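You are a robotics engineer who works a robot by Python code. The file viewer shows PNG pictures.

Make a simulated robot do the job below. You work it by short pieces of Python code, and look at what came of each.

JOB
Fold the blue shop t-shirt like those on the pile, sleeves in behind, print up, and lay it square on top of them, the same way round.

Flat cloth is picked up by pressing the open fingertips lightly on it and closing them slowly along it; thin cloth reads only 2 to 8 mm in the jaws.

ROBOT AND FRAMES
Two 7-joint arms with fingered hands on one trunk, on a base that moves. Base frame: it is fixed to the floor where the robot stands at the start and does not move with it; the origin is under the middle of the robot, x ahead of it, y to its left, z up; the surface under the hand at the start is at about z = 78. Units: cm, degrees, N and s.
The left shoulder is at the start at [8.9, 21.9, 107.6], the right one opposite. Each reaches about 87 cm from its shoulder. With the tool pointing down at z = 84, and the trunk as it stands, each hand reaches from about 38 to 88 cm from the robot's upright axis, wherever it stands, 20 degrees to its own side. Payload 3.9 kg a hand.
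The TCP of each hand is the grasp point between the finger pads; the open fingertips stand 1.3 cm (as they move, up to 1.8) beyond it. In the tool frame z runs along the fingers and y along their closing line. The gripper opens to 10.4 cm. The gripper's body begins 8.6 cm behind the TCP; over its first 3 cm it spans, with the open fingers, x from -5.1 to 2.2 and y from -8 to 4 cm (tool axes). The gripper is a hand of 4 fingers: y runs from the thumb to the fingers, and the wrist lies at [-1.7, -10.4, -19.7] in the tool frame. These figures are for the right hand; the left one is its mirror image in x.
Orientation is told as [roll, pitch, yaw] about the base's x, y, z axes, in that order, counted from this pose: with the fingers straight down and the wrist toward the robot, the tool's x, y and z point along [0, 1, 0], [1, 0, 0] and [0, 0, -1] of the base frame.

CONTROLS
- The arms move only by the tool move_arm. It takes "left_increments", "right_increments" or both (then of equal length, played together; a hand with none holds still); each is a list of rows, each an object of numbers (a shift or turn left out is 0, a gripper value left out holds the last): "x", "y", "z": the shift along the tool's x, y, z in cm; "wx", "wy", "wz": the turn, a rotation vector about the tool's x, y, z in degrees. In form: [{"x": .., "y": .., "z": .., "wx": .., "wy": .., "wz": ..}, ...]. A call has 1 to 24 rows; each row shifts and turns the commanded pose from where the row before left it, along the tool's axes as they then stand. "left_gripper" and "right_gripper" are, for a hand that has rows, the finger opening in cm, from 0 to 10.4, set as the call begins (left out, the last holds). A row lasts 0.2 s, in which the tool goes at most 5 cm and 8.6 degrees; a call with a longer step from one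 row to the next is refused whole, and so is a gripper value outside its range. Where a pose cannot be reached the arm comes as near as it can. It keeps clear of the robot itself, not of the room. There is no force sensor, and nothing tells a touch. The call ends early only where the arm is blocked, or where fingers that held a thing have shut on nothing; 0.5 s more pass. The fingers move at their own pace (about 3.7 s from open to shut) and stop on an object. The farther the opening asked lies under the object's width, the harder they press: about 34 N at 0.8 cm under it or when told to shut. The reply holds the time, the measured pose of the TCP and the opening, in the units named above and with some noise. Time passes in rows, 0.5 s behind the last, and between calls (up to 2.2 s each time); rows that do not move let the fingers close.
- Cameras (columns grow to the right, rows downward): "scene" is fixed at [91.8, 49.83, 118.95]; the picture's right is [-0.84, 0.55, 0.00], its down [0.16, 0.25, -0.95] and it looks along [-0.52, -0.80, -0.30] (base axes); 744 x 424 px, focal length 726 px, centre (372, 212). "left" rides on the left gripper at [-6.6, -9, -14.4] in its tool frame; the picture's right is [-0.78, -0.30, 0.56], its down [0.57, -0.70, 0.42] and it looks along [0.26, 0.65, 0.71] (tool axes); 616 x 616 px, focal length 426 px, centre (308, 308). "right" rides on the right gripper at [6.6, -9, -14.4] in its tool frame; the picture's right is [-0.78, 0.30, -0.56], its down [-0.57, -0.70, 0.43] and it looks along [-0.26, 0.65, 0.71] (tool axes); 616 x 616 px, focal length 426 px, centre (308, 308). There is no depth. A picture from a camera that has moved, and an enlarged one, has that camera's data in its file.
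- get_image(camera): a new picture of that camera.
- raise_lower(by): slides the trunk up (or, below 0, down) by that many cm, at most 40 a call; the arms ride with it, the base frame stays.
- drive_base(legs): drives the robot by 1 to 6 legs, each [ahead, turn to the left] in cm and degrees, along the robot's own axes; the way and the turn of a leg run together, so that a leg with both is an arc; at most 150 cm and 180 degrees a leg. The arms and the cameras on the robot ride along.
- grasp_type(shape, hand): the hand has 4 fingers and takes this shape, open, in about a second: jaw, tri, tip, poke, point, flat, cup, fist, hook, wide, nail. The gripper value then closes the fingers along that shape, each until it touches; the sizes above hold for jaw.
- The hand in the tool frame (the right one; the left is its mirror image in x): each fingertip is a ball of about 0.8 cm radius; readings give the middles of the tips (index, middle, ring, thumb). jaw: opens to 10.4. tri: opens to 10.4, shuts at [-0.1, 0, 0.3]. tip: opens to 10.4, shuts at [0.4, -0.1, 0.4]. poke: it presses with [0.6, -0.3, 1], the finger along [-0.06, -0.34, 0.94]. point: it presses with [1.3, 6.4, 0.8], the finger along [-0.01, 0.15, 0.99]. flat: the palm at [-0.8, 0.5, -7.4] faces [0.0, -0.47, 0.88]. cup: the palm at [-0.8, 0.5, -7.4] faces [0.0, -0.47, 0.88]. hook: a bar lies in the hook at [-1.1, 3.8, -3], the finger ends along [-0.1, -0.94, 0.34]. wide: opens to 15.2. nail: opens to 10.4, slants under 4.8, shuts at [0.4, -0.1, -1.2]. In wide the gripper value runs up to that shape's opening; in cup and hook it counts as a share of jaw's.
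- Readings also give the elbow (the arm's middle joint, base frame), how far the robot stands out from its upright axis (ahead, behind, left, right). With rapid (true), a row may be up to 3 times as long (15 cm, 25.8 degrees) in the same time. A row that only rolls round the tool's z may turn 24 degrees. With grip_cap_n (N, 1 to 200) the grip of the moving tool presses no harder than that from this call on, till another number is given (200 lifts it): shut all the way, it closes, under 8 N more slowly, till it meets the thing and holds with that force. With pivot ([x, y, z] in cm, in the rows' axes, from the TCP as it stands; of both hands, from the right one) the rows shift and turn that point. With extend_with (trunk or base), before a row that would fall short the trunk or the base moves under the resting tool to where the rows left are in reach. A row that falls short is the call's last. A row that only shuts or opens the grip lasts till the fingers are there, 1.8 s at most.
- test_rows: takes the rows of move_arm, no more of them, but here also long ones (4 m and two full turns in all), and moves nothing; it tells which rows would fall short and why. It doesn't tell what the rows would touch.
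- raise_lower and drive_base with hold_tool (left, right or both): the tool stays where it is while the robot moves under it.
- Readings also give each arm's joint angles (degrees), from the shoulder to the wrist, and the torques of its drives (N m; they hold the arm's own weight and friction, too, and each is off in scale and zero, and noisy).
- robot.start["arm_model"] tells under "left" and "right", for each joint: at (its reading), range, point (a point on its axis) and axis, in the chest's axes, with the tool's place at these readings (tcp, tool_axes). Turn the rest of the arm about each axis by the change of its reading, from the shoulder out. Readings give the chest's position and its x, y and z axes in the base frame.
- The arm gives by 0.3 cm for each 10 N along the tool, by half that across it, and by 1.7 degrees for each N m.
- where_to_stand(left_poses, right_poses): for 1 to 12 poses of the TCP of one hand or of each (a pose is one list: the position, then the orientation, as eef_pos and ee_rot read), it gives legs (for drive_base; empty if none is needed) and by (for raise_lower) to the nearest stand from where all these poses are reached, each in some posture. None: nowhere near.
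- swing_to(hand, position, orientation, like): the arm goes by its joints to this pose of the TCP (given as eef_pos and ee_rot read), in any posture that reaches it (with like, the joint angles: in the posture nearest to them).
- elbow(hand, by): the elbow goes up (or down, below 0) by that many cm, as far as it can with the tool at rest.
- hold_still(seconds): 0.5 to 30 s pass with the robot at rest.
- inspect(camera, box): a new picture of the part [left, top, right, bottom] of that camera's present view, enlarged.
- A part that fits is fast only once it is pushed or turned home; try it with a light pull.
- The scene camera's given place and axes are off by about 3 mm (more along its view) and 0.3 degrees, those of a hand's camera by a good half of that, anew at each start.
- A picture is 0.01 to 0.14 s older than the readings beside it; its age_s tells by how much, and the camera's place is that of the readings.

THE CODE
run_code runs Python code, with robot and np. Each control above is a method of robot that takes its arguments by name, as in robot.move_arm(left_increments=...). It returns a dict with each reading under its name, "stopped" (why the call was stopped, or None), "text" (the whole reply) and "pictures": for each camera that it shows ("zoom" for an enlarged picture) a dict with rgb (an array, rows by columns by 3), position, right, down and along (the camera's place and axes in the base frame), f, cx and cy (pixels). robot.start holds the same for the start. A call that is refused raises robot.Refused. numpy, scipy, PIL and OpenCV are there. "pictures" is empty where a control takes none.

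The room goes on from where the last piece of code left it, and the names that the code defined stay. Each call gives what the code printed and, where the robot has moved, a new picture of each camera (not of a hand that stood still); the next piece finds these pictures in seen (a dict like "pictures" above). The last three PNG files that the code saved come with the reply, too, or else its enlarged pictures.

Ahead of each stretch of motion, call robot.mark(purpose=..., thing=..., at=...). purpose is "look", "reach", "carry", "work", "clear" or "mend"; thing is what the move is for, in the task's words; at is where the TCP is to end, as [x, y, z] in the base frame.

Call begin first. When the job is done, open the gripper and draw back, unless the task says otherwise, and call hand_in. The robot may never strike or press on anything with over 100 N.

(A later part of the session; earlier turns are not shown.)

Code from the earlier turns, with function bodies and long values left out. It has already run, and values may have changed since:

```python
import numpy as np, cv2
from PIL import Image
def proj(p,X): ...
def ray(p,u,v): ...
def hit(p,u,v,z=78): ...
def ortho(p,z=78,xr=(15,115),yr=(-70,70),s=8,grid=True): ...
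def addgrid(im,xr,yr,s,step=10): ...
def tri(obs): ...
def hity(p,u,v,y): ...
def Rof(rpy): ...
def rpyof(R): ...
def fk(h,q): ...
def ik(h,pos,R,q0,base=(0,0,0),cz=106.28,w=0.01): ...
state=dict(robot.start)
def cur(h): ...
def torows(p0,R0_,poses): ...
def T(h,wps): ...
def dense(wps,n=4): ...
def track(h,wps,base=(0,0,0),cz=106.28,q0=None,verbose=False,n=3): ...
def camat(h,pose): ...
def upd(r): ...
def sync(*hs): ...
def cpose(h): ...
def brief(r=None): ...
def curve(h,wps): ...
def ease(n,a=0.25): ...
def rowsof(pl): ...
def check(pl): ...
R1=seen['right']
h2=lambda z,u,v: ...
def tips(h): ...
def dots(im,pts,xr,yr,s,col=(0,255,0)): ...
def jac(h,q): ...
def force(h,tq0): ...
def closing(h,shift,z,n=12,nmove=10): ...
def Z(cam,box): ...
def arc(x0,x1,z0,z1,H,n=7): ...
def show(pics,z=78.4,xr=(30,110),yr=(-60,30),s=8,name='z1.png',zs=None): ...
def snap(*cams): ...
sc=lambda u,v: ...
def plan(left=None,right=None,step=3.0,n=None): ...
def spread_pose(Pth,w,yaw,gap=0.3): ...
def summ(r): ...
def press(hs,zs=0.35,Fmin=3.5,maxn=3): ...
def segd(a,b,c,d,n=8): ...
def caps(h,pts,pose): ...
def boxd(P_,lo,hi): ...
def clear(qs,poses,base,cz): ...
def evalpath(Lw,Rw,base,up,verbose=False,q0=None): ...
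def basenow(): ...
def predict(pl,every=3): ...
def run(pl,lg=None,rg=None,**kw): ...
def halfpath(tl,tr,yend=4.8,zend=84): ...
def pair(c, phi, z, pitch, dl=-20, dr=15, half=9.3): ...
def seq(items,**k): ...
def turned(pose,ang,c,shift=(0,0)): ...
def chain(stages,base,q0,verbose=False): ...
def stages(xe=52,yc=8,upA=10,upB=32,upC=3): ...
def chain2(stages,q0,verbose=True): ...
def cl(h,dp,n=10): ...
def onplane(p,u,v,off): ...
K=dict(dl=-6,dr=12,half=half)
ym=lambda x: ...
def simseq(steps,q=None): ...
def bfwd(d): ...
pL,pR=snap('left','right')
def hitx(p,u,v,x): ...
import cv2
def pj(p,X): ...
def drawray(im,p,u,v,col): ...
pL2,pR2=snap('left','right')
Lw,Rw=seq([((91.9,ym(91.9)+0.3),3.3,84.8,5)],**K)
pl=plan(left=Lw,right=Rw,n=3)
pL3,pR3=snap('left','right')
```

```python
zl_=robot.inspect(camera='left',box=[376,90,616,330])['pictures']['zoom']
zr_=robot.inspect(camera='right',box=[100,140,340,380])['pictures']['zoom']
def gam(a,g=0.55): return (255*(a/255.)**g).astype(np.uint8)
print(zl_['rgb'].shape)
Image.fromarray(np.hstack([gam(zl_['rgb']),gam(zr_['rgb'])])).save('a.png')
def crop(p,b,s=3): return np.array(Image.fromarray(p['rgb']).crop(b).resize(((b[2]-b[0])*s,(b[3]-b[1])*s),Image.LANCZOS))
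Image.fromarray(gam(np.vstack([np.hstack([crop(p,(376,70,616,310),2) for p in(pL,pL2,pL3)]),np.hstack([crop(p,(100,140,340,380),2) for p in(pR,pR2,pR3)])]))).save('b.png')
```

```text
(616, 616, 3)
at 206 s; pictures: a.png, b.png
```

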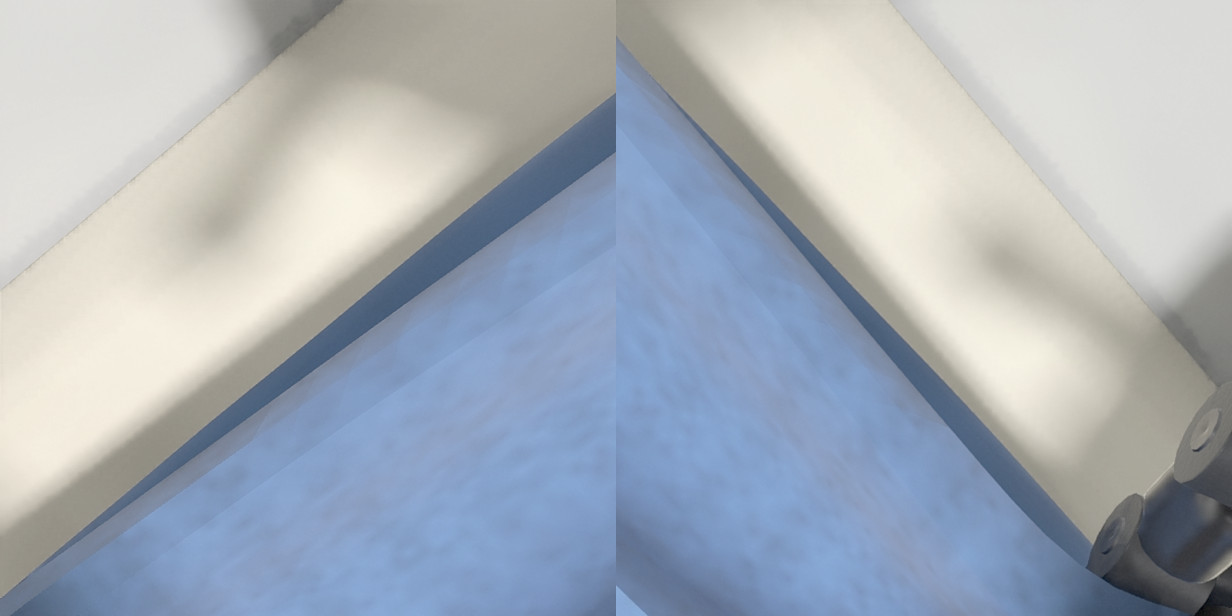

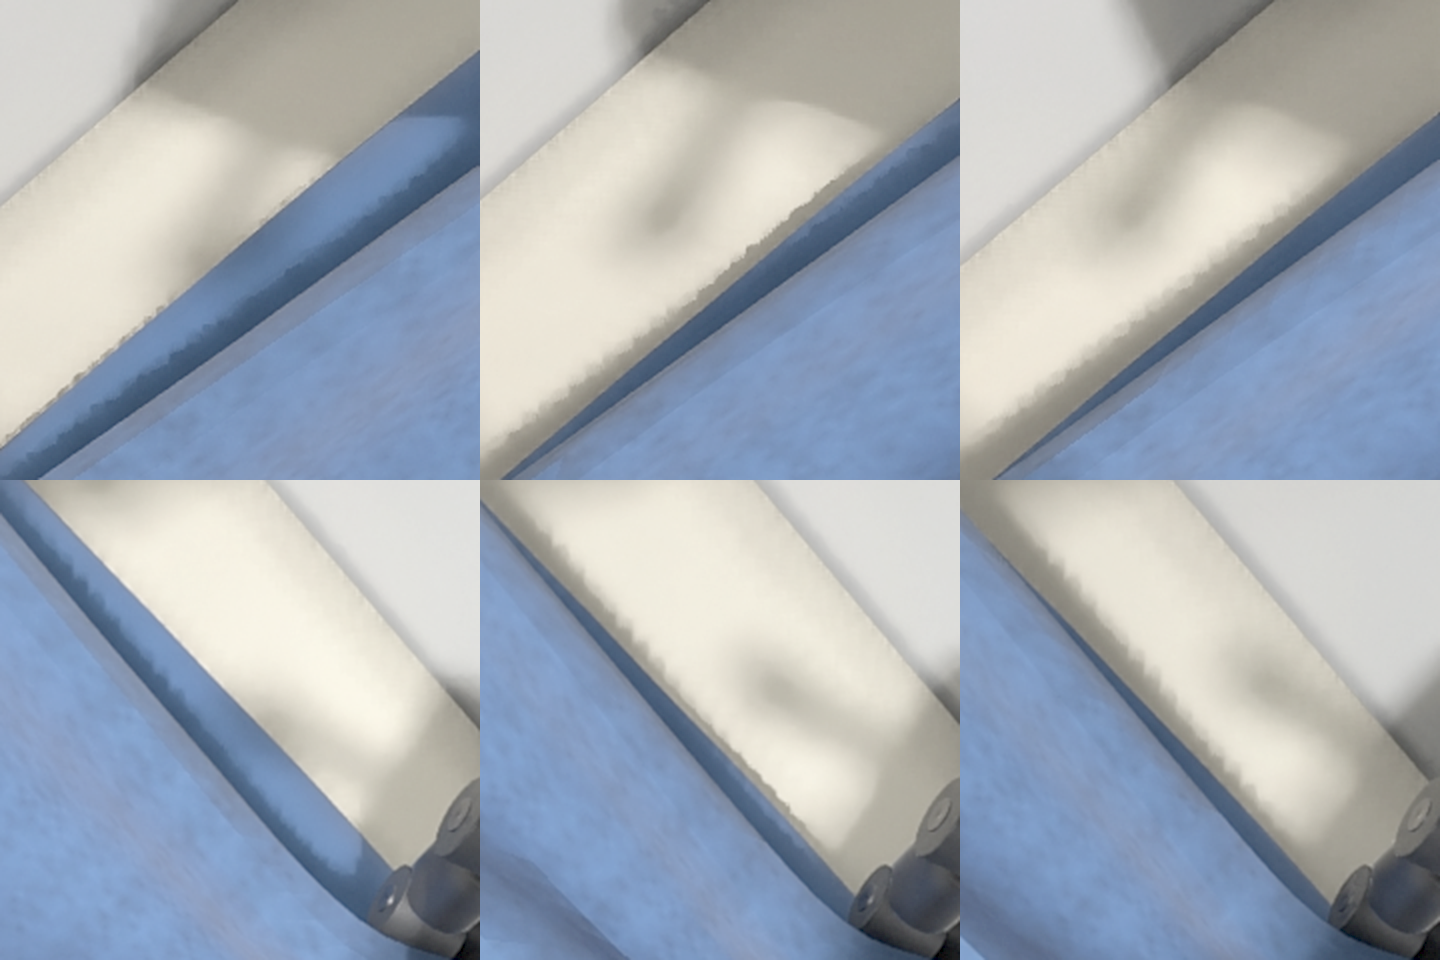

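```python
def faredge(p,z,ys,x0=86,x1=100):
    out=[]
    rgb=p['rgb'].astype(float)
    for y in ys:
        xs=np.arange(x1,x0,-0.04);found=None
        for x in xs:
            u,v=pj(p,[x,y,z])
            if not(1<=u<rgb.shape[1]-1 and 1<=v<rgb.shape[0]-1): continue
            c=rgb[int(round(v-0.5)),int(round(u-0.5))]
            if c[2]>c[0]*1.25+3: found=x;break
        out.append(found if found else np.nan)
    return np.array(out)
ys=[36,38,40,42,44]
for z in(81,82):
    print('z',z)
    for n in('R1','L12','pl_','pr_','pL','pR','pL2','pR2','pL3','pR3'):
        print(n,np.round(globals()[n]['position'],1),np.round(faredge(globals()[n],z,ys),2))
```

```text
z 81
R1 [ 35.2 -38.1 137.6] [94.12 94.2  94.04 93.8  93.88]
L12 [ 59.2  10.  130.7] [100.    99.8  100.    93.2   93.08]
pl_ [ 62.4  43.5 113.7] [93.24 93.08 93.04 92.8  92.76]
pr_ [ 62.3  34.  113.7] [93.84 93.84 93.84 93.72 93.6 ]
pL [ 78.5  44.  101. ] [93.28 93.2  93.12 93.   92.88]
pR [ 78.4  35.1 101. ] [93.88 93.8  93.76 93.68 93.56]
pL2 [81.6 44.3 99.2] [93.28 93.2  93.04 92.92 92.8 ]
pR2 [81.6 35.6 99.4] [93.92 93.84 93.72 93.72 93.56]
pL3 [83.4 44.5 99.9] [95.12 95.   94.92 94.76 94.68]
pR3 [83.3 35.8 99.8] [95.68 95.64 95.56 95.52 95.4 ]
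z 82
R1 [ 35.2 -38.1 137.6] [92.96 93.04 92.88 92.96 92.76]
L12 [ 59.2  10.  130.7] [100.    99.2   99.96  92.56  92.48]
pl_ [ 62.4  43.5 113.7] [92.4  92.12 92.08 91.92 91.8 ]
pr_ [ 62.3  34.  113.7] [92.92 92.84 92.8  92.68 92.64]
pL [ 78.5  44.  101. ] [92.56 92.48 92.32 92.28 92.16]
pR [ 78.4  35.1 101. ] [93.12 93.   92.96 92.84 92.76]
pL2 [81.6 44.3 99.2] [92.68 92.56 92.44 92.32 92.2 ]
pR2 [81.6 35.6 99.4] [93.28 93.16 93.04 93.   92.88]
pL3 [83.4 44.5 99.9] [94.48 94.44 94.28 94.2  94.08]
pR3 [83.3 35.8 99.8] [95.   94.96 94.88 94.84 94.72]
at 206 s; pictures: none, as the robot has not moved
```

```python
Lw,Rw=seq([((91.2,ym(91.2)+0.3),3.3,87.5,3.5),((91.7,ym(91.7)+0.3),3.3,90.2,2)],**K)
pl=plan(left=Lw,right=Rw,n=6)
predict(pl,3)
# reach of the later set-down
base,up=basenow()
st=[]
for it in [((93.7,ym(93.7)+0.3),3.3,85.2,p_) for p_ in(2,0,-2)]:
    a,b=pair(*it,**K);st.append((base,up,{'left':a,'right':b}))
q=simseq(st)
robot.mark(purpose='mend',thing='blue shop t-shirt',at=[91.7,41.2,90.2])
r=run(pl);brief()
pL4,pR4=snap('left','right')
show([pL4,pR4],z=82.5,xr=(70,105),yr=(15,62),s=16,name='z1.png')
for n in('pL4','pR4'): print(n,np.round(faredge(globals()[n],81,ys),2))
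```

```text
2 [0. 0.] clr [ 4.6 24.2  3.5] qL [ 64.  28. -28.  44.  52. -65.  -8.] qR [ 77.  11. -65.  51.  44. -69.  62.] el [ 48.  42. 105.] [ 64.  -2. 107.]
5 [0. 0.] clr [ 4.7 24.5  3.5] qL [ 65.  29. -27.  46.  52. -67.  -8.] qR [ 78.  12. -64.  53.  44. -71.  62.] el [ 48.  42. 106.] [ 65.  -3. 108.]
least clearance (arms, chest, room) [ 4.5 23.7  3.5]
[23.7  2.9 18.6] 6.3 [93.1 51.  85.2] [0.4 0. ] clr [ 4.7 23.4  3.6] qL [ 74.  23. -39.  21.  66. -54. -17.] qR [ 78.   5. -67.  37.  46. -61.  58.] el [ 51.  38. 109.] [ 63.   0. 107.]
[23.7  2.9 18.6] 6.3 [93.1 51.  85.2] [0. 0.] clr [ 4.9 23.6  3.3] qL [ 72.  24. -38.  25.  65. -53. -16.] qR [ 77.   7. -68.  42.  43. -61.  61.] el [ 51.  39. 108.] [ 63.  -1. 107.]
[23.7  2.9 18.6] 6.3 [93.1 51.  85.2] [0. 0.] clr [ 5.1 23.7  3.3] qL [ 67.  28. -37.  35.  62. -53. -12.] qR [ 75.   9. -69.  45.  40. -61.  64.] el [ 49.  41. 106.] [ 64.  -2. 106.]
t 207.1 stopped None base [23.39, 3.24, 18.4] chest [23.72, 2.92, 112.36]
left [91.13, 50.9, 90.15] [0.2, 2.1, -2.7] w 0.0 q [65.0, 29.2, -26.5, 45.9, 51.6, -67.2, -7.6] tq [19.68, 11.97, 5.37, 5.05, -1.11, 0.84, -0.01] el [48.4, 42.11, 105.7]
right [92.26, 31.34, 90.17] [-0.3, 2.1, 15.5] w 0.0 q [79.1, 13.2, -66.1, 53.5, 45.8, -70.8, 62.1] tq [17.36, 5.84, 6.24, 1.81, -1.02, -0.09, -0.16] el [65.0, -2.8, 108.5]
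pL4 [97.76 97.88 97.84 97.92 98.  ]
pR4 [98.84 98.84 98.92 99.   99.12]
at 208 s; pictures: scene, right, left, z1.png
```

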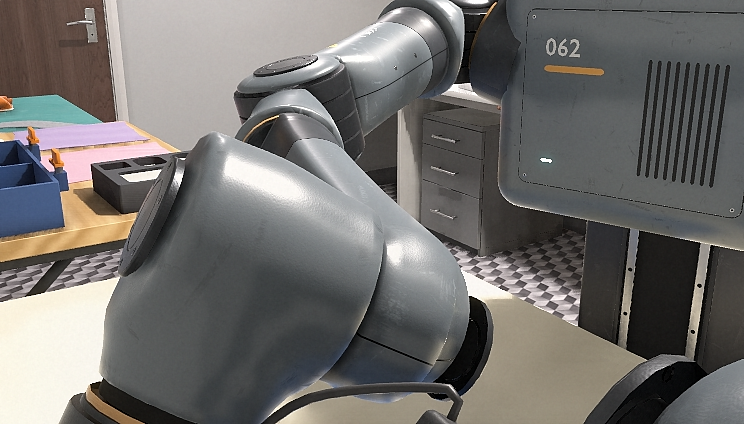

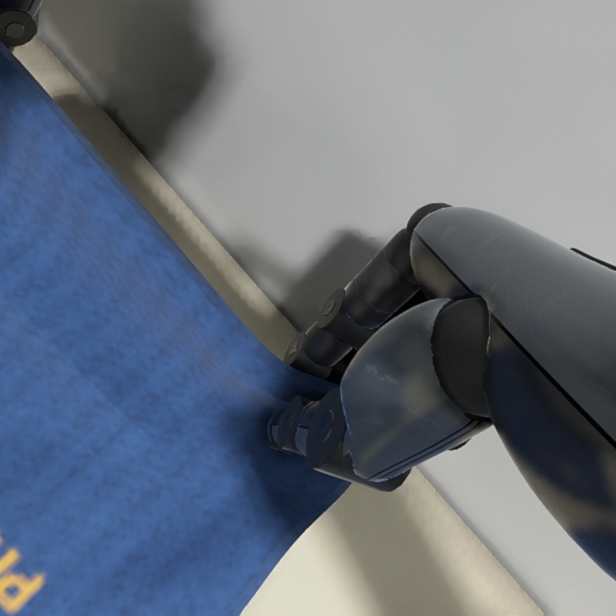

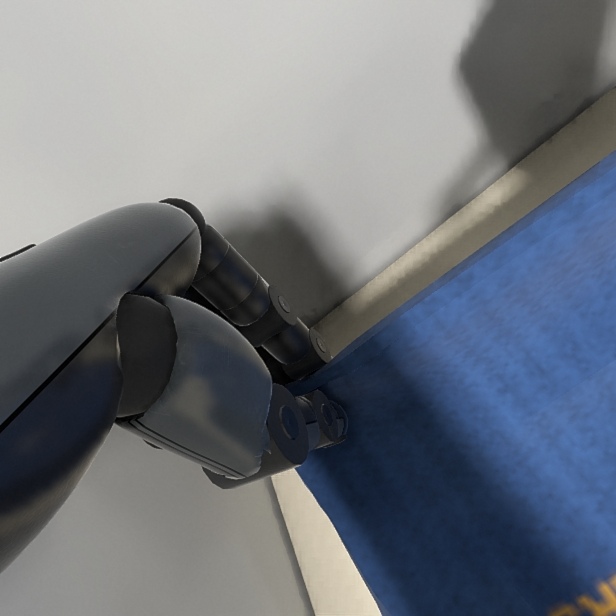

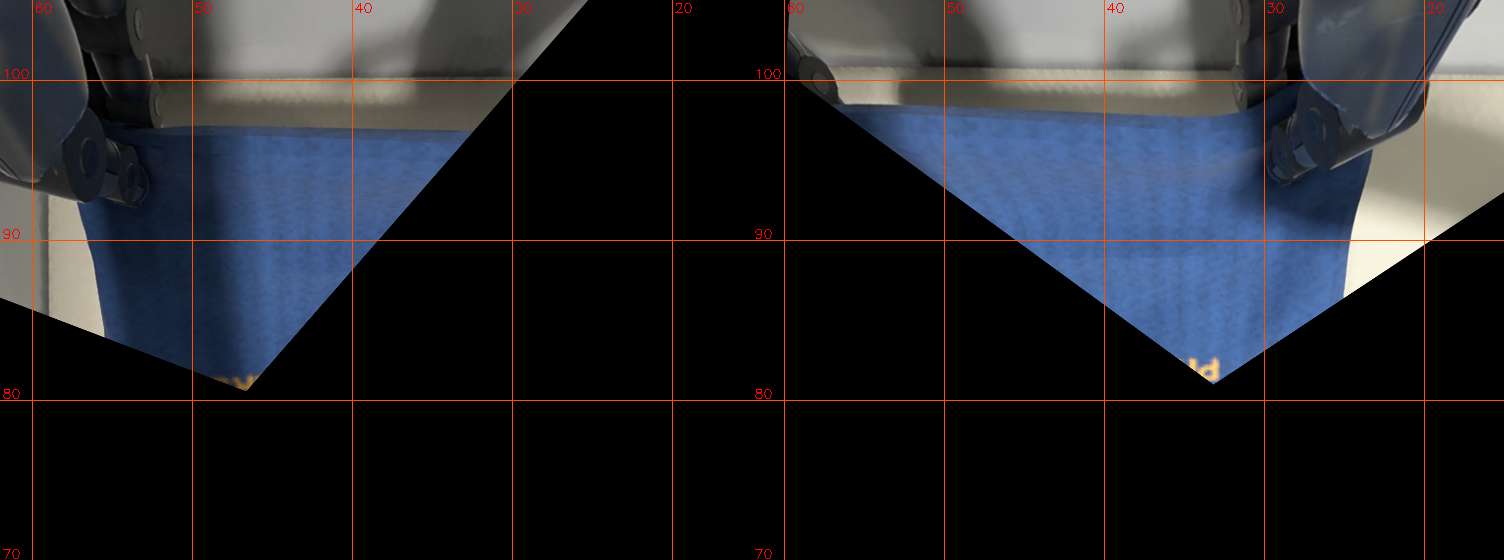

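```python
Lw,Rw=seq([((93.8,ym(93.8)+0.25),3.3,85.2,-1)],**K)
pl=plan(left=Lw,right=Rw,n=5)
predict(pl,5)
robot.mark(purpose='carry',thing='blue shop t-shirt',at=[93.8,41.2,85.2])
r=run(pl);brief()
pL5,pR5=snap('left','right')
show([pL5,pR5],z=82.5,xr=(70,105),yr=(15,62),s=16,name='z1.png')
for n in('pL5','pR5'): print(n,np.round(faredge(globals()[n],81,ys),2))
```

```text
4 [0. 0.] clr [ 5.  23.8  3.4] qL [ 68.  24. -28.  30.  55. -55. -15.] qR [ 77.   9. -70.  44.  43. -61.  63.] el [ 50.  39. 106.] [ 64.  -1. 107.]
least clearance (arms, chest, room) [ 4.8 23.8  3.4]
t 209.9 stopped None base [23.39, 3.24, 18.4] chest [23.69, 2.9, 112.36]
left [93.16, 50.94, 85.13] [0.3, -0.7, -2.6] w 0.0 q [68.4, 23.5, -28.1, 30.2, 54.1, -55.5, -14.7] tq [19.32, 11.14, 3.18, 5.63, -1.07, 0.89, 0.06] el [50.2, 39.28, 106.28]
right [94.38, 31.43, 85.15] [-0.2, -1.2, 15.3] w 0.0 q [76.4, 8.8, -69.3, 44.2, 41.8, -61.4, 62.9] tq [17.07, 6.12, 4.9, 1.75, -1.01, 0.05, -0.1] el [63.8, -1.4, 106.41]
pL5 [96.96 97.04 97.04 97.08 97.04]
pR5 [97.84 97.92 98.   98.08 98.16]
at 211 s; pictures: scene, right, left, z1.png
```

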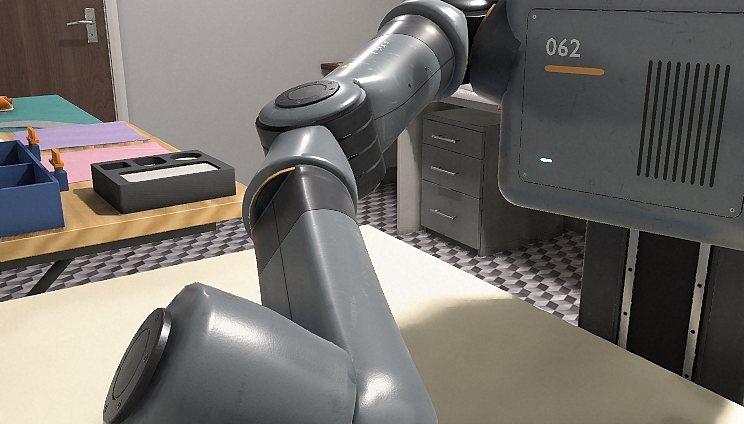

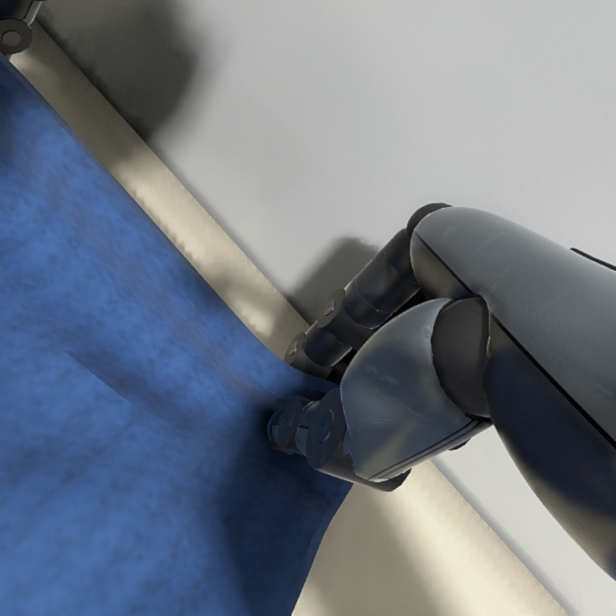

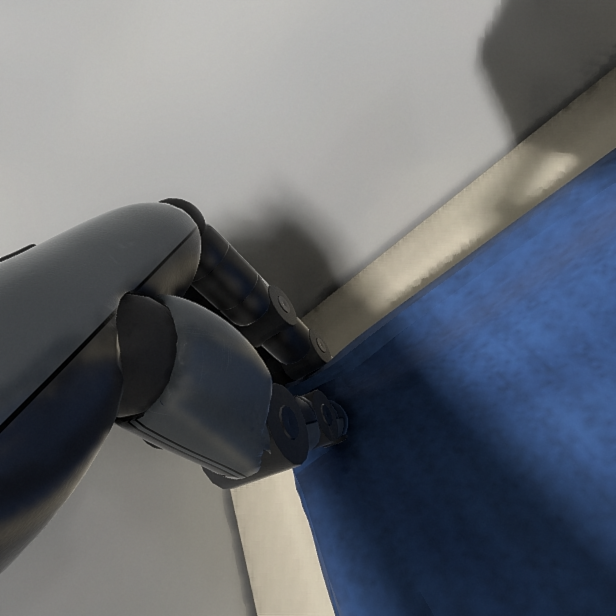

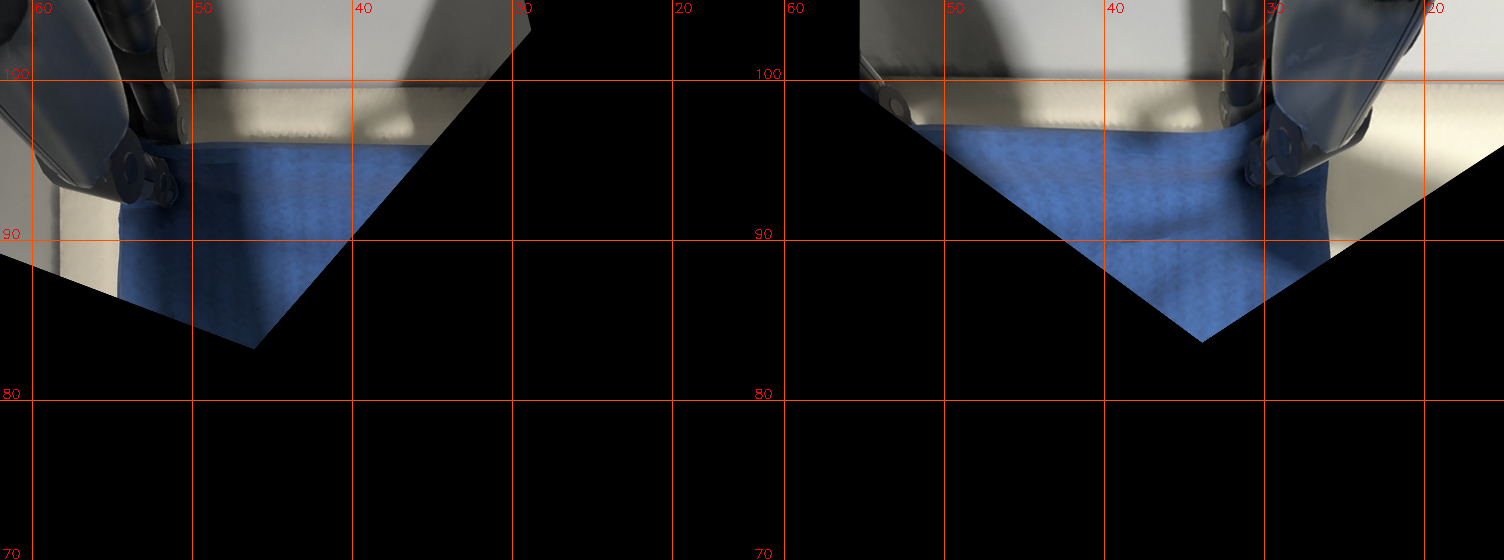

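```python
Lw,Rw=seq([((94.2,ym(94.2)+0.25),3.3,86.4,-2)],**K)
pl=plan(left=Lw,right=Rw,n=5)
predict(pl,5)
robot.mark(purpose='clear',thing='blue shop t-shirt',at=[94.2,41.2,86.4])
r=run(pl,lg=6.5,rg=6.5);brief()
pL6,pR6=snap('left','right')
show([pL6,pR6],z=82.5,xr=(70,105),yr=(15,62),s=16,name='z1.png')
for n in('pL6','pR6'): print(n,np.round(faredge(globals()[n],81,ys),2))
```

```text
4 [0. 0.] clr [ 5.1 23.9  3.3] qL [ 69.  24. -28.  31.  55. -55. -15.] qR [ 77.   9. -69.  45.  42. -62.  63.] el [ 50.  39. 107.] [ 64.  -2. 107.]
least clearance (arms, chest, room) [ 5.  23.8  3.3]
t 212.1 stopped None base [23.4, 3.24, 18.4] chest [23.74, 2.89, 112.36]
left [93.64, 51.03, 86.26] [0.2, -1.8, -2.6] w 6.51 q [68.9, 23.9, -27.5, 30.5, 54.1, -55.5, -14.7] tq [19.92, 8.93, 3.41, 5.47, -0.59, 0.76, 0.12] el [50.31, 39.4, 106.72]
right [94.8, 31.36, 86.35] [-0.3, -1.9, 15.2] w 6.6 q [77.0, 9.5, -68.8, 45.1, 41.4, -62.1, 62.8] tq [18.57, 3.77, 5.18, 1.95, -0.81, 0.41, -0.05] el [64.0, -1.59, 106.8]
pL6 [98.76 98.64 98.52 98.44 98.4 ]
pR6 [99.6  99.52 99.4  99.32 99.36]
at 212 s; pictures: scene, right, left, z1.png
```

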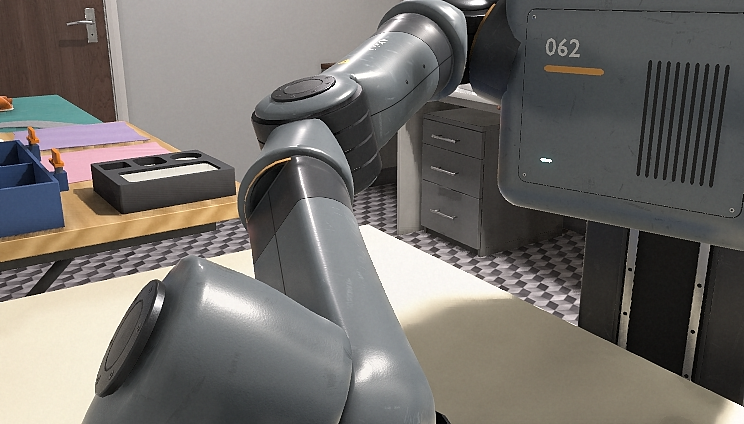

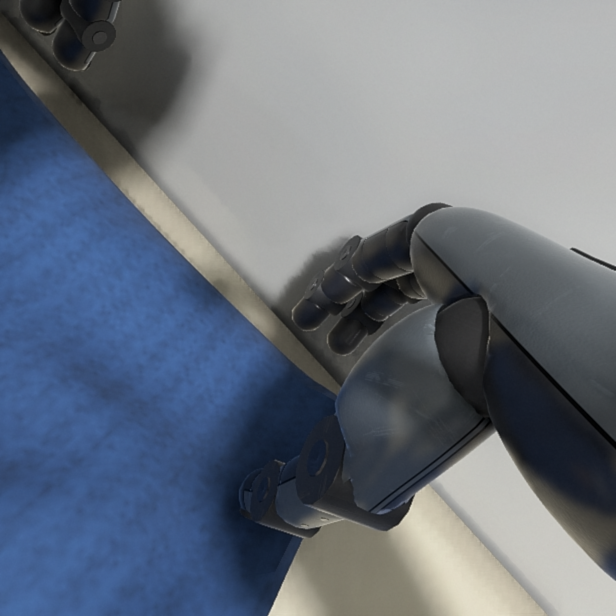

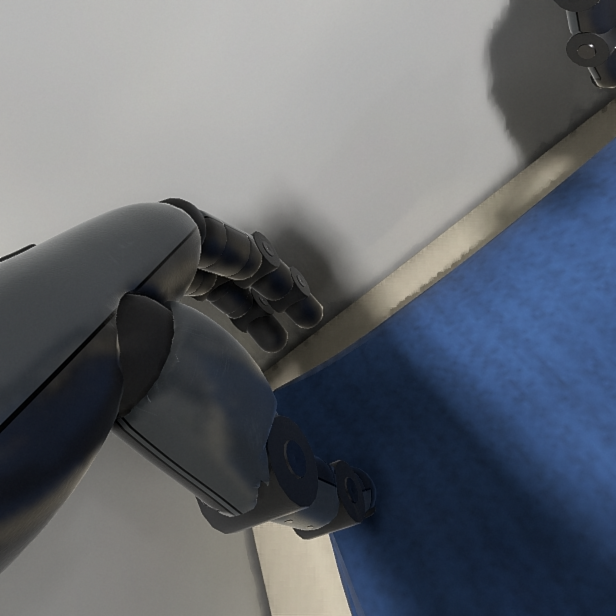

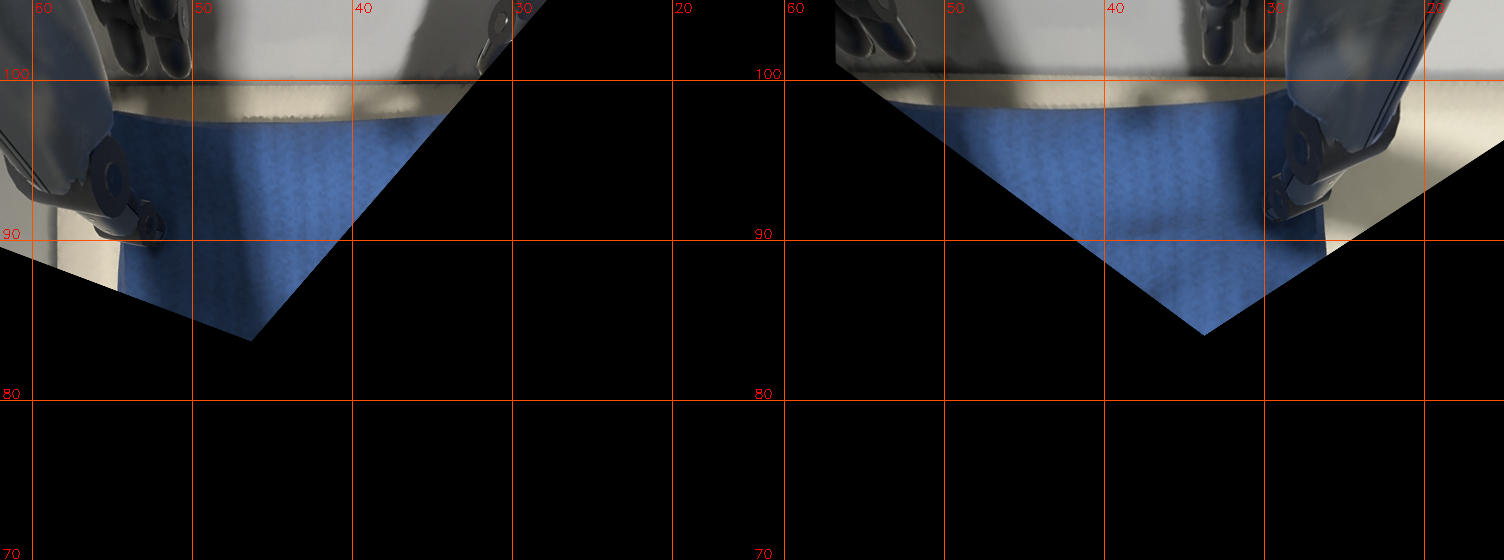

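```python
def cam_at(h,pose):
    sx=-1 if h=='left' else 1
    R=Rof(pose[3:]);pos=np.array(pose[:3])+R@np.array([6.6*sx,-9,-14.4])
    if h=='left': a=([-0.78,-0.30,0.56],[0.57,-0.70,0.42],[0.26,0.65,0.71])
    else: a=([-0.78,0.30,-0.56],[-0.57,-0.70,0.43],[-0.26,0.65,0.71])
    return dict(position=pos,right=R@np.array(a[0]),down=R@np.array(a[1]),along=R@np.array(a[2]),f=426,cx=308,cy=308)
corn=np.array([[96,27.4,82],[94.6,54.3,82],[62.5,52,82],[64.5,25.2,82],[59.3,45,82],[60,30.7,82]])
def view(h,pose):
    c=cam_at(h,pose);print(h,pose,np.round(c['position'],0),[tuple(np.round(pj(c,X)).astype(int).tolist()) for X in corn])
for P in([62,44,102,0,0,0],[62,46,104,0,10,10],[66,48,106,0,15,5],[66,48,108,0,20,15]): view('left',P)
for P in([64,14,102,0,0,20],[66,16,104,0,10,20],[68,16,106,0,15,20],[70,12,106,0,10,35]): view('right',P)
Lw=[[92,50.5,92,0,-1,-2.6],[78,49,102,0,6,2],[66,48,106,0,14,8]]
Rw=[[93.2,30.5,92,0,-1,15.3],[80,23,102,0,5,19],[68,15,106,0,12,24]]
pl=plan(left=Lw,right=Rw,step=3.5)
predict(pl,2)
```

```text
left [62, 44, 102, 0, 0, 0] [ 53.  37. 116.] [(429, 125), (259, 270), (370, 508), (684, 300), (468, 509), (658, 398)]
left [62, 46, 104, 0, 10, 10] [ 57.  38. 120.] [(480, 53), (277, 195), (376, 444), (710, 292), (467, 456), (663, 381)]
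left [66, 48, 106, 0, 15, 5] [ 62.  41. 122.] [(471, 57), (273, 212), (413, 463), (728, 291), (508, 468), (692, 381)]
left [66, 48, 108, 0, 20, 15] [ 64.  41. 125.] [(525, 35), (295, 170), (397, 433), (721, 322), (483, 450), (666, 400)]
right [64, 14, 102, 0, 0, 20] [ 53.  17. 116.] [(290, 206), (146, 39), (-204, 74), (66, 352), (-202, 162), (-49, 325)]
right [66, 16, 104, 0, 10, 20] [ 58.  20. 120.] [(317, 190), (171, 5), (-169, 82), (88, 355), (-160, 175), (-17, 331)]
right [68, 16, 106, 0, 15, 20] [ 61.  21. 122.] [(316, 182), (169, -11), (-170, 87), (80, 353), (-158, 181), (-20, 331)]
right [70, 12, 106, 0, 10, 35] [ 61.  14. 122.] [(319, 222), (224, 38), (-97, 38), (43, 315), (-120, 110), (-47, 269)]
1 [0. 0.] clr [ 5.3 24.8  3.6] qL [ 66.  28. -26.  43.  52. -63.  -9.] qR [ 78.  14. -66.  54.  42. -68.  63.] el [ 49.  41. 106.] [ 65.  -3. 108.]
3 [0. 0.] clr [ 6.8 26.1  4.4] qL [ 61.  34. -23.  61.  50. -74.  -1.] qR [ 77.  23. -61.  72.  44. -80.  65.] el [ 46.  44. 105.] [ 67.  -7. 109.]
5 [0. 0.] clr [ 9.5 27.3  5.4] qL [ 54.  40. -18.  81.  51. -88.   8.] qR [ 75.  31. -56.  93.  48. -92.  69.] el [ 43.  47. 103.] [ 68. -12. 110.]
7 [0. 0.] clr [12.5 27.6  6.4] qL [  49.   45.  -13.   96.   54. -100.   15.] qR [  72.   37.  -50.  109.   55. -102.   72.] el [ 40.  49. 103.] [ 68. -15. 110.]
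9 [0. 0.] clr [15.7 26.2  5.3] qL [  45.   48.   -7.  107.   58. -111.   22.] qR [  69.   41.  -43.  122.   64. -111.   76.] el [ 37.  50. 102.] [ 68. -18. 109.]
11 [0. 0.] clr [17.6 24.8  3.5] qL [  43.   55.   -6.  112.   66. -113.   28.] qR [  69.   44.  -40.  129.   71. -113.   79.] el [ 35.  52. 104.] [ 68. -19. 110.]
least clearance (arms, chest, room) [ 5.1 24.3  3.4]
at 212 s; pictures: none, as the robot has not moved
```

```python
mask=np.ones((616,616),np.uint8)
cv2.fillPoly(mask,[np.array([[0,245],[150,195],[200,195],[330,290],[330,340],[290,365],[330,440],[385,475],[385,525],[230,545],[130,440],[0,580]])],0)
mask[:4]=0;mask[-4:]=0;mask[:,:4]=0;mask[:,-4:]=0
dist=cv2.distanceTransform(mask,cv2.DIST_L2,5)
def margin(h,pose,pts=corn):
    c=cam_at(h,pose);m=[]
    for X in pts:
        u,v=pj(c,X)
        if h=='right': u=616-u
        m.append(dist[int(v),int(u)] if 0<=u<616 and 0<=v<616 else -max(-u,-v,u-615,v-615))
    return min(m)
import itertools
base,up=basenow()
for h,grid in(('left',itertools.product((58,62,66,70),(34,38,42,46),(102,106,110,114),(0,),(-5,0,5,10,15),(-30,-20,-10,0,10))),('right',itertools.product((54,58,62,66,70),(5,12,18,24),(102,106,110,114),(0,),(-5,0,5,10,15),(10,25,40,55,70)))):
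    res=sorted([(margin(h,list(P)),P) for P in grid],reverse=True)[:60]
    k=0
    for m,P in res:
        q,e,pts=ik(h,P[:3],Rof(P[3:]),np.array(state[h+'_joint angles'],float),base,106.28+up)
        if e<0.2 and abs(q[5])<108:
            print(h,round(float(m)),P,q.round(0),pts[3].round(0));k+=1
            if k>8: break
```

```text
left 10 (58, 46, 106, 0, 15, 0) [ 53. 108. -32. 128. 108. -74.  24.] [ 19.  53. 123.]
left 4 (58, 42, 110, 0, 10, 10) [ 58. 109. -28. 135. 106. -77.  43.] [ 18.  53. 124.]
left 3 (58, 46, 102, 0, 15, 0) [ 51. 109. -37. 132. 104. -68.  25.] [ 18.  53. 123.]
left 0 (70, 38, 106, 0, 15, -20) [  54.   50.  -19.  110.   76. -108.   15.] [ 40.  51. 106.]
left 0 (70, 38, 106, 0, 15, -30) [  55.   51.  -19.  108.   80. -107.    6.] [ 40.  51. 107.]
left 0 (70, 38, 102, 0, 15, -10) [  47.   47.  -18.  114.   66. -108.   23.] [ 39.  50. 102.]
left 0 (70, 38, 102, 0, 15, -20) [  48.   50.  -19.  112.   72. -105.   14.] [ 38.  50. 104.]
right 6 (66, 12, 114, 0, -5, 55) [  60.   47.  -17.  139.   74. -105.   48.] [ 66. -23. 108.]
at 212 s; pictures: none, as the robot has not moved
```

```python
view('left',[65,44,103,0,5,0]);view('right',[65,14,103,0,3,22])
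Lw=[[92,50.5,92,0,-1,-2.6],[78,47.5,100.5,0,2,-1],[65,44,103,0,5,0]]
Rw=[[93.2,30.5,92,0,-1,15.3],[79,22.5,100.5,0,1,19],[65,14,103,0,3,22]]
pl=plan(left=Lw,right=Rw,step=3.5)
predict(pl,2)
```

```text
left [65, 44, 103, 0, 5, 0] [ 57.  37. 118.] [(429, 119), (253, 270), (382, 523), (698, 318), (482, 526), (673, 418)]
right [65, 14, 103, 0, 3, 22] [ 55.  17. 118.] [(299, 206), (161, 34), (-181, 72), (67, 349), (-182, 158), (-43, 320)]
1 [0. 0.] clr [ 5.4 24.8  3.6] qL [ 66.  28. -26.  43.  52. -63.  -9.] qR [ 78.  14. -66.  54.  42. -69.  63.] el [ 49.  41. 106.] [ 65.  -3. 108.]
3 [0. 0.] clr [ 7.  26.2  4.6] qL [ 60.  34. -23.  63.  50. -74.  -0.] qR [ 76.  24. -62.  75.  43. -81.  66.] el [ 46.  45. 104.] [ 67.  -8. 109.]
5 [0. 0.] clr [ 9.8 27.4  6.1] qL [ 50.  40. -17.  87.  50. -86.   8.] qR [ 72.  34. -57. 100.  45. -93.  72.] el [ 42.  48. 102.] [ 68. -13. 109.]
7 [0. 0.] clr [12.5 26.5  6.4] qL [ 42.  45. -11. 104.  53. -96.  15.] qR [  68.   40.  -52.  118.   49. -102.   77.] el [ 38.  49. 100.] [ 68. -17. 108.]
9 [0. 0.] clr [14.8 23.1  5.6] qL [  35.   47.   -4.  119.   57. -104.   20.] qR [  64.   43.  -47.  134.   54. -110.   83.] el [34. 50. 99.] [ 67. -20. 107.]
11 [0. 0.] clr [16.1 20.4  5.4] qL [  31.   48.    0.  126.   59. -108.   23.] qR [  64.   46.  -45.  142.   58. -113.   87.] el [32. 50. 98.] [ 67. -21. 108.]
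least clearance (arms, chest, room) [ 5.2 20.4  3.4]
at 212 s; pictures: none, as the robot has not moved
```

```python
Lw=[[92,50.5,92,0,-1,-2.6],[78,47.5,100.5,0,2,-1],[65,44,103,0,4,0]]
Rw=[[93.2,30.5,92,0,-1,15.3],[80,22.5,100,0,0,19],[66,13,102,0,-2,24]]
pl=plan(left=Lw,right=Rw,step=3.5)
predict(pl,6)
robot.mark(purpose='clear',thing='blue shop t-shirt',at=[65,44,103])
r=run(pl);brief()
pL7,pR7=snap('left','right')
show([pL7,pR7],z=82.5,xr=(50,105),yr=(15,62),s=14,name='z1.png')
```

```text
5 [0. 0.] clr [10.1 27.4  6.1] qL [ 50.  40. -17.  87.  51. -86.   8.] qR [ 72.  34. -57. 100.  44. -92.  71.] el [ 42.  48. 102.] [ 68. -14. 108.]
11 [0.  1.2] clr [18.  20.2  5.5] qL [  30.   48.    1.  127.   59. -107.   22.] qR [  56.   43.  -44.  142.   46. -113.   79.] el [32. 50. 98.] [ 66. -21. 104.]
least clearance (arms, chest, room) [ 5.1 20.2  3.4]
t 215.1 stopped None base [23.4, 3.24, 18.4] chest [23.75, 2.89, 112.33]
left [65.01, 44.02, 102.97] [0.0, 4.0, -0.1] w 6.51 q [29.2, 57.0, -1.8, 126.9, 65.3, -99.7, 25.8] tq [11.41, 10.7, 7.9, 1.71, -0.81, 0.54, 0.13] el [29.68, 52.49, 100.91]
right [66.27, 13.14, 101.92] [-0.5, -2.0, 23.8] w 6.6 q [53.4, 41.6, -43.0, 143.8, 42.6, -115.4, 77.6] tq [11.24, 2.38, 6.49, 1.44, -0.74, 0.12, -0.03] el [65.3, -21.12, 102.31]
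at 215 s; pictures: scene, right, left, z1.png
```

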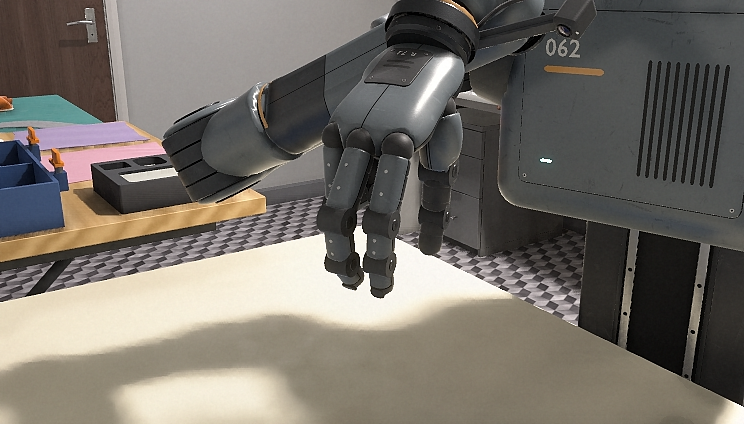

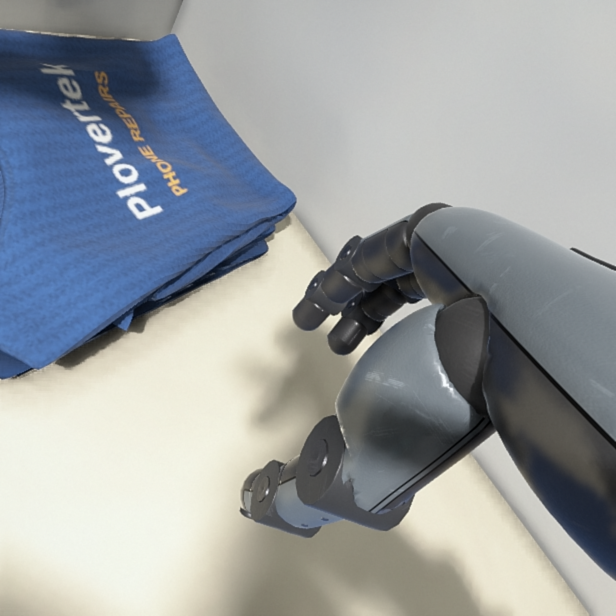

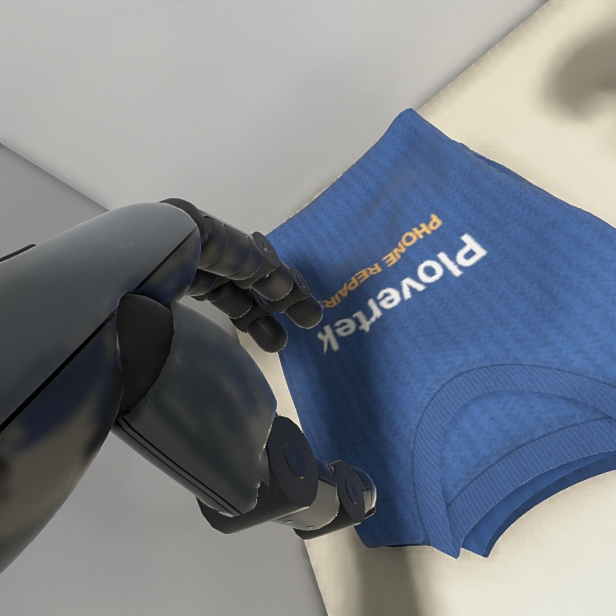

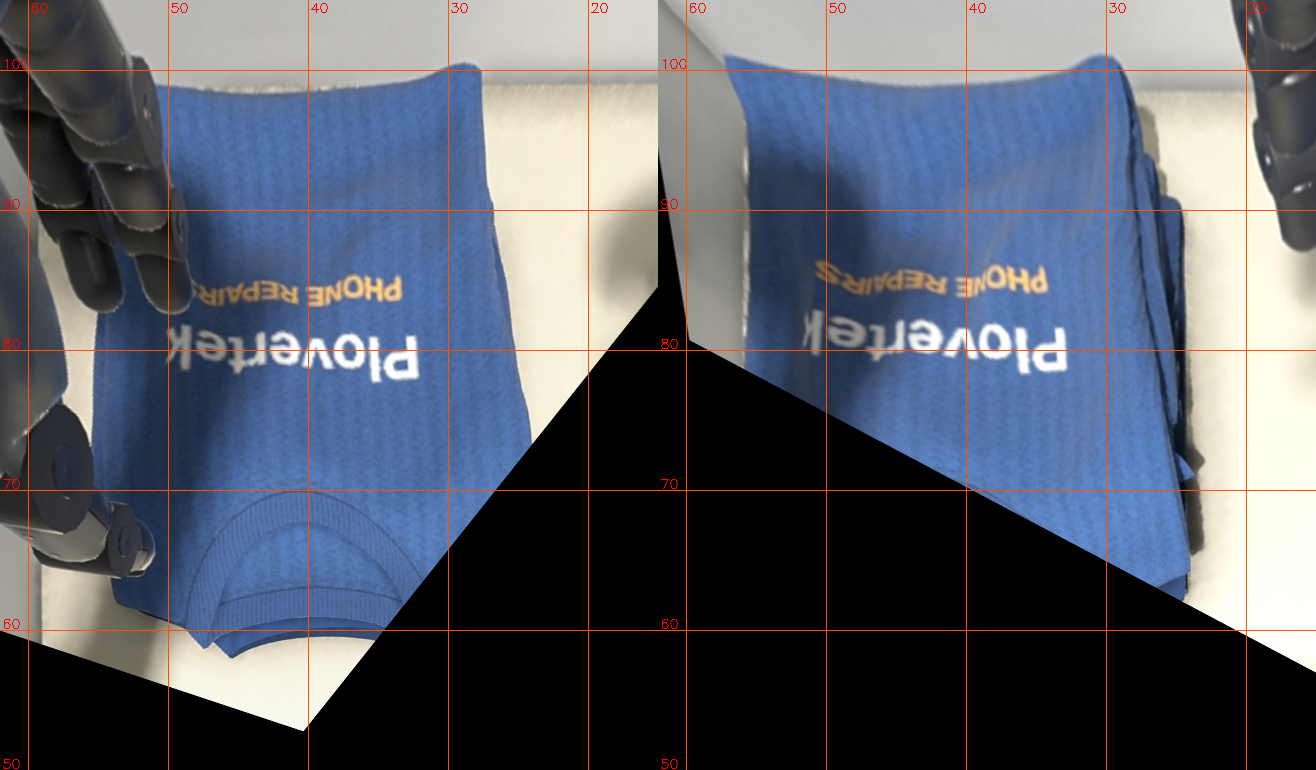

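```python
z1=robot.inspect(camera='right',box=[100,130,340,370])['pictures']['zoom']
z2=robot.inspect(camera='right',box=[0,220,200,420])['pictures']['zoom']
z3=robot.inspect(camera='left',box=[340,400,616,616])['pictures']['zoom']
z4=robot.inspect(camera='left',box=[376,70,616,310])['pictures']['zoom']
print(z3['rgb'].shape,z3['f'],z3['cx'],z3['cy'])
Image.fromarray(np.hstack([gam(z1['rgb'],0.8),gam(z2['rgb'],0.8)])).save('a.png')
Image.fromarray(gam(z3['rgb'],0.8)).save('b.png')
Image.fromarray(gam(z4['rgb'],0.8)).save('c.png')
```

```text
(616, 616, 3) 949.6 -71.4 -71.4
at 215 s; pictures: a.png, b.png, c.png
```

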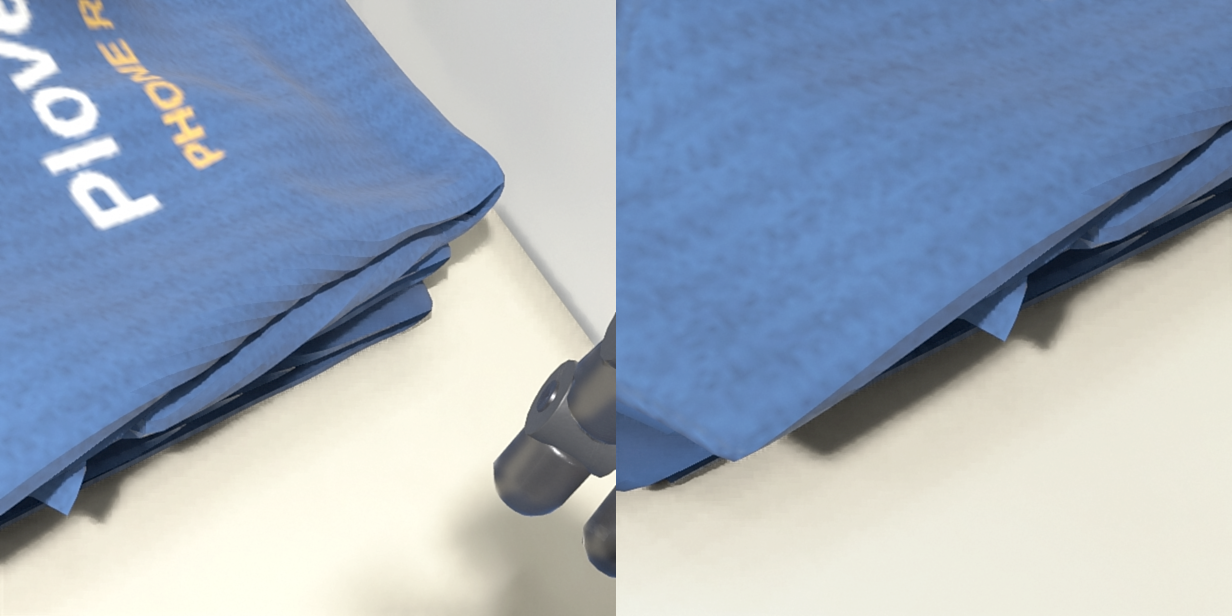

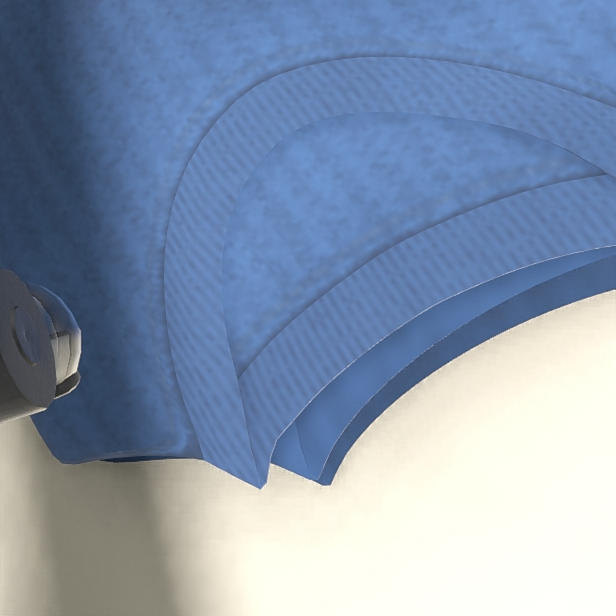

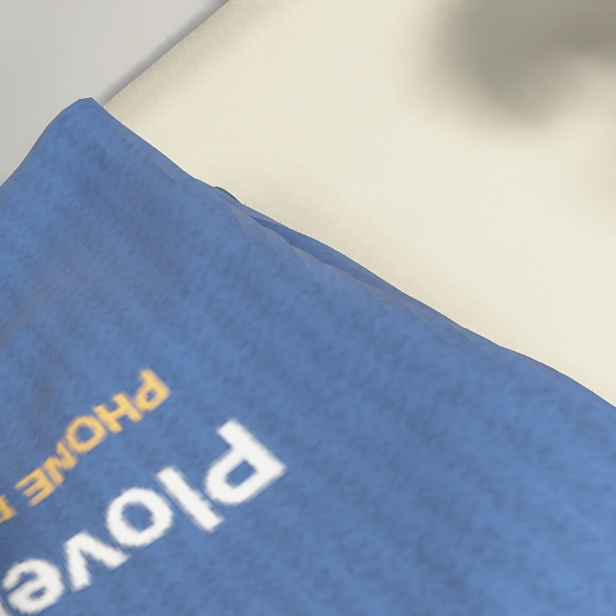

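```python
def T(nm,*obs):
    X,e=tri(list(obs));print(nm,np.round(X,1),np.round(e,2));return X
T('Pw top',(z4,286,468),(z1,98,229))
T('Pw base',(z4,234,419),(z1,160,204))
T('Po base',(z4,148,368),(z1,224,153))
T('far right corner',(z4,88,98),(z1,503,178))
T('pile top far-right corner',(z4,220,188),(z1,448,250))
T('k',(pL7,323,353),(pR7,42,67))
T('far left corner',(pL7,262,236),(pR7,175,34))
T('E',(pL7,391,257),(pR7,141,152))
for nm,p,u,v,zs in(('pile top corner',z1,448,250,(80.5,81)),('pile low corner',z1,431,300,(78.5,79.5)),('right shoulder',z2,118,460,(81.5,82.5,83.5)),('tab',z2,388,341,(80,81,82,83)),('left shoulder',z3,64,463,(81.5,82.5,83.5)),('collar L',z3,262,489,(81.5,82.5,83.5)),('pile collar L top',z3,319,481,(80.5,81)),('pile collar L low',z3,330,486,(78.5,79.5,80.5)),('pile shoulder R',z2,25,488,(80,81))):
    print(nm,[np.round(hit(p,u,v,z),1).tolist() for z in zs])
show([R1,pL7,pR7],zs=[81,83.3,83.3],xr=(50,105),yr=(15,62),s=12,name='z1.png')
```

```text
Pw top [77.6 32.2 83.6] [0.18 0.18]
Pw base [80.3 32.4 83.8] [0.21 0.21]
Po base [84.1 33.5 84.2] [0.2 0.2]
far right corner [97.3 28.3 84.9] [0.13 0.13]
pile top far-right corner [91.1 26.6 83.4] [1.14 1.14]
k [78.8 49.8 83.7] [0.29 0.29]
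far left corner [91.5 48.7 89.2] [0.18 0.18]
E [83.  39.2 83.7] [0.1 0.1]
pile top corner [[96.2, 27.6, 80.5], [95.6, 27.4, 81.0]]
pile low corner [[95.1, 26.2, 78.5], [94.1, 25.9, 79.5]]
right shoulder [[64.5, 24.2, 81.5], [64.2, 24.0, 82.5], [64.0, 23.7, 83.5]]
tab [[72.3, 24.3, 80.0], [71.8, 24.0, 81.0], [71.3, 23.8, 82.0], [70.9, 23.5, 83.0]]
left shoulder [[62.0, 54.0, 81.5], [61.9, 53.5, 82.5], [61.7, 53.1, 83.5]]
collar L [[58.7, 47.7, 81.5], [58.6, 47.4, 82.5], [58.6, 47.1, 83.5]]
pile collar L top [[58.2, 46.1, 80.5], [58.2, 46.0, 81.0]]
pile collar L low [[58.0, 46.3, 78.5], [58.0, 46.1, 79.5], [58.0, 45.9, 80.5]]
pile shoulder R [[63.0, 25.0, 80.0], [62.8, 24.7, 81.0]]
at 215 s; pictures: z1.png
```

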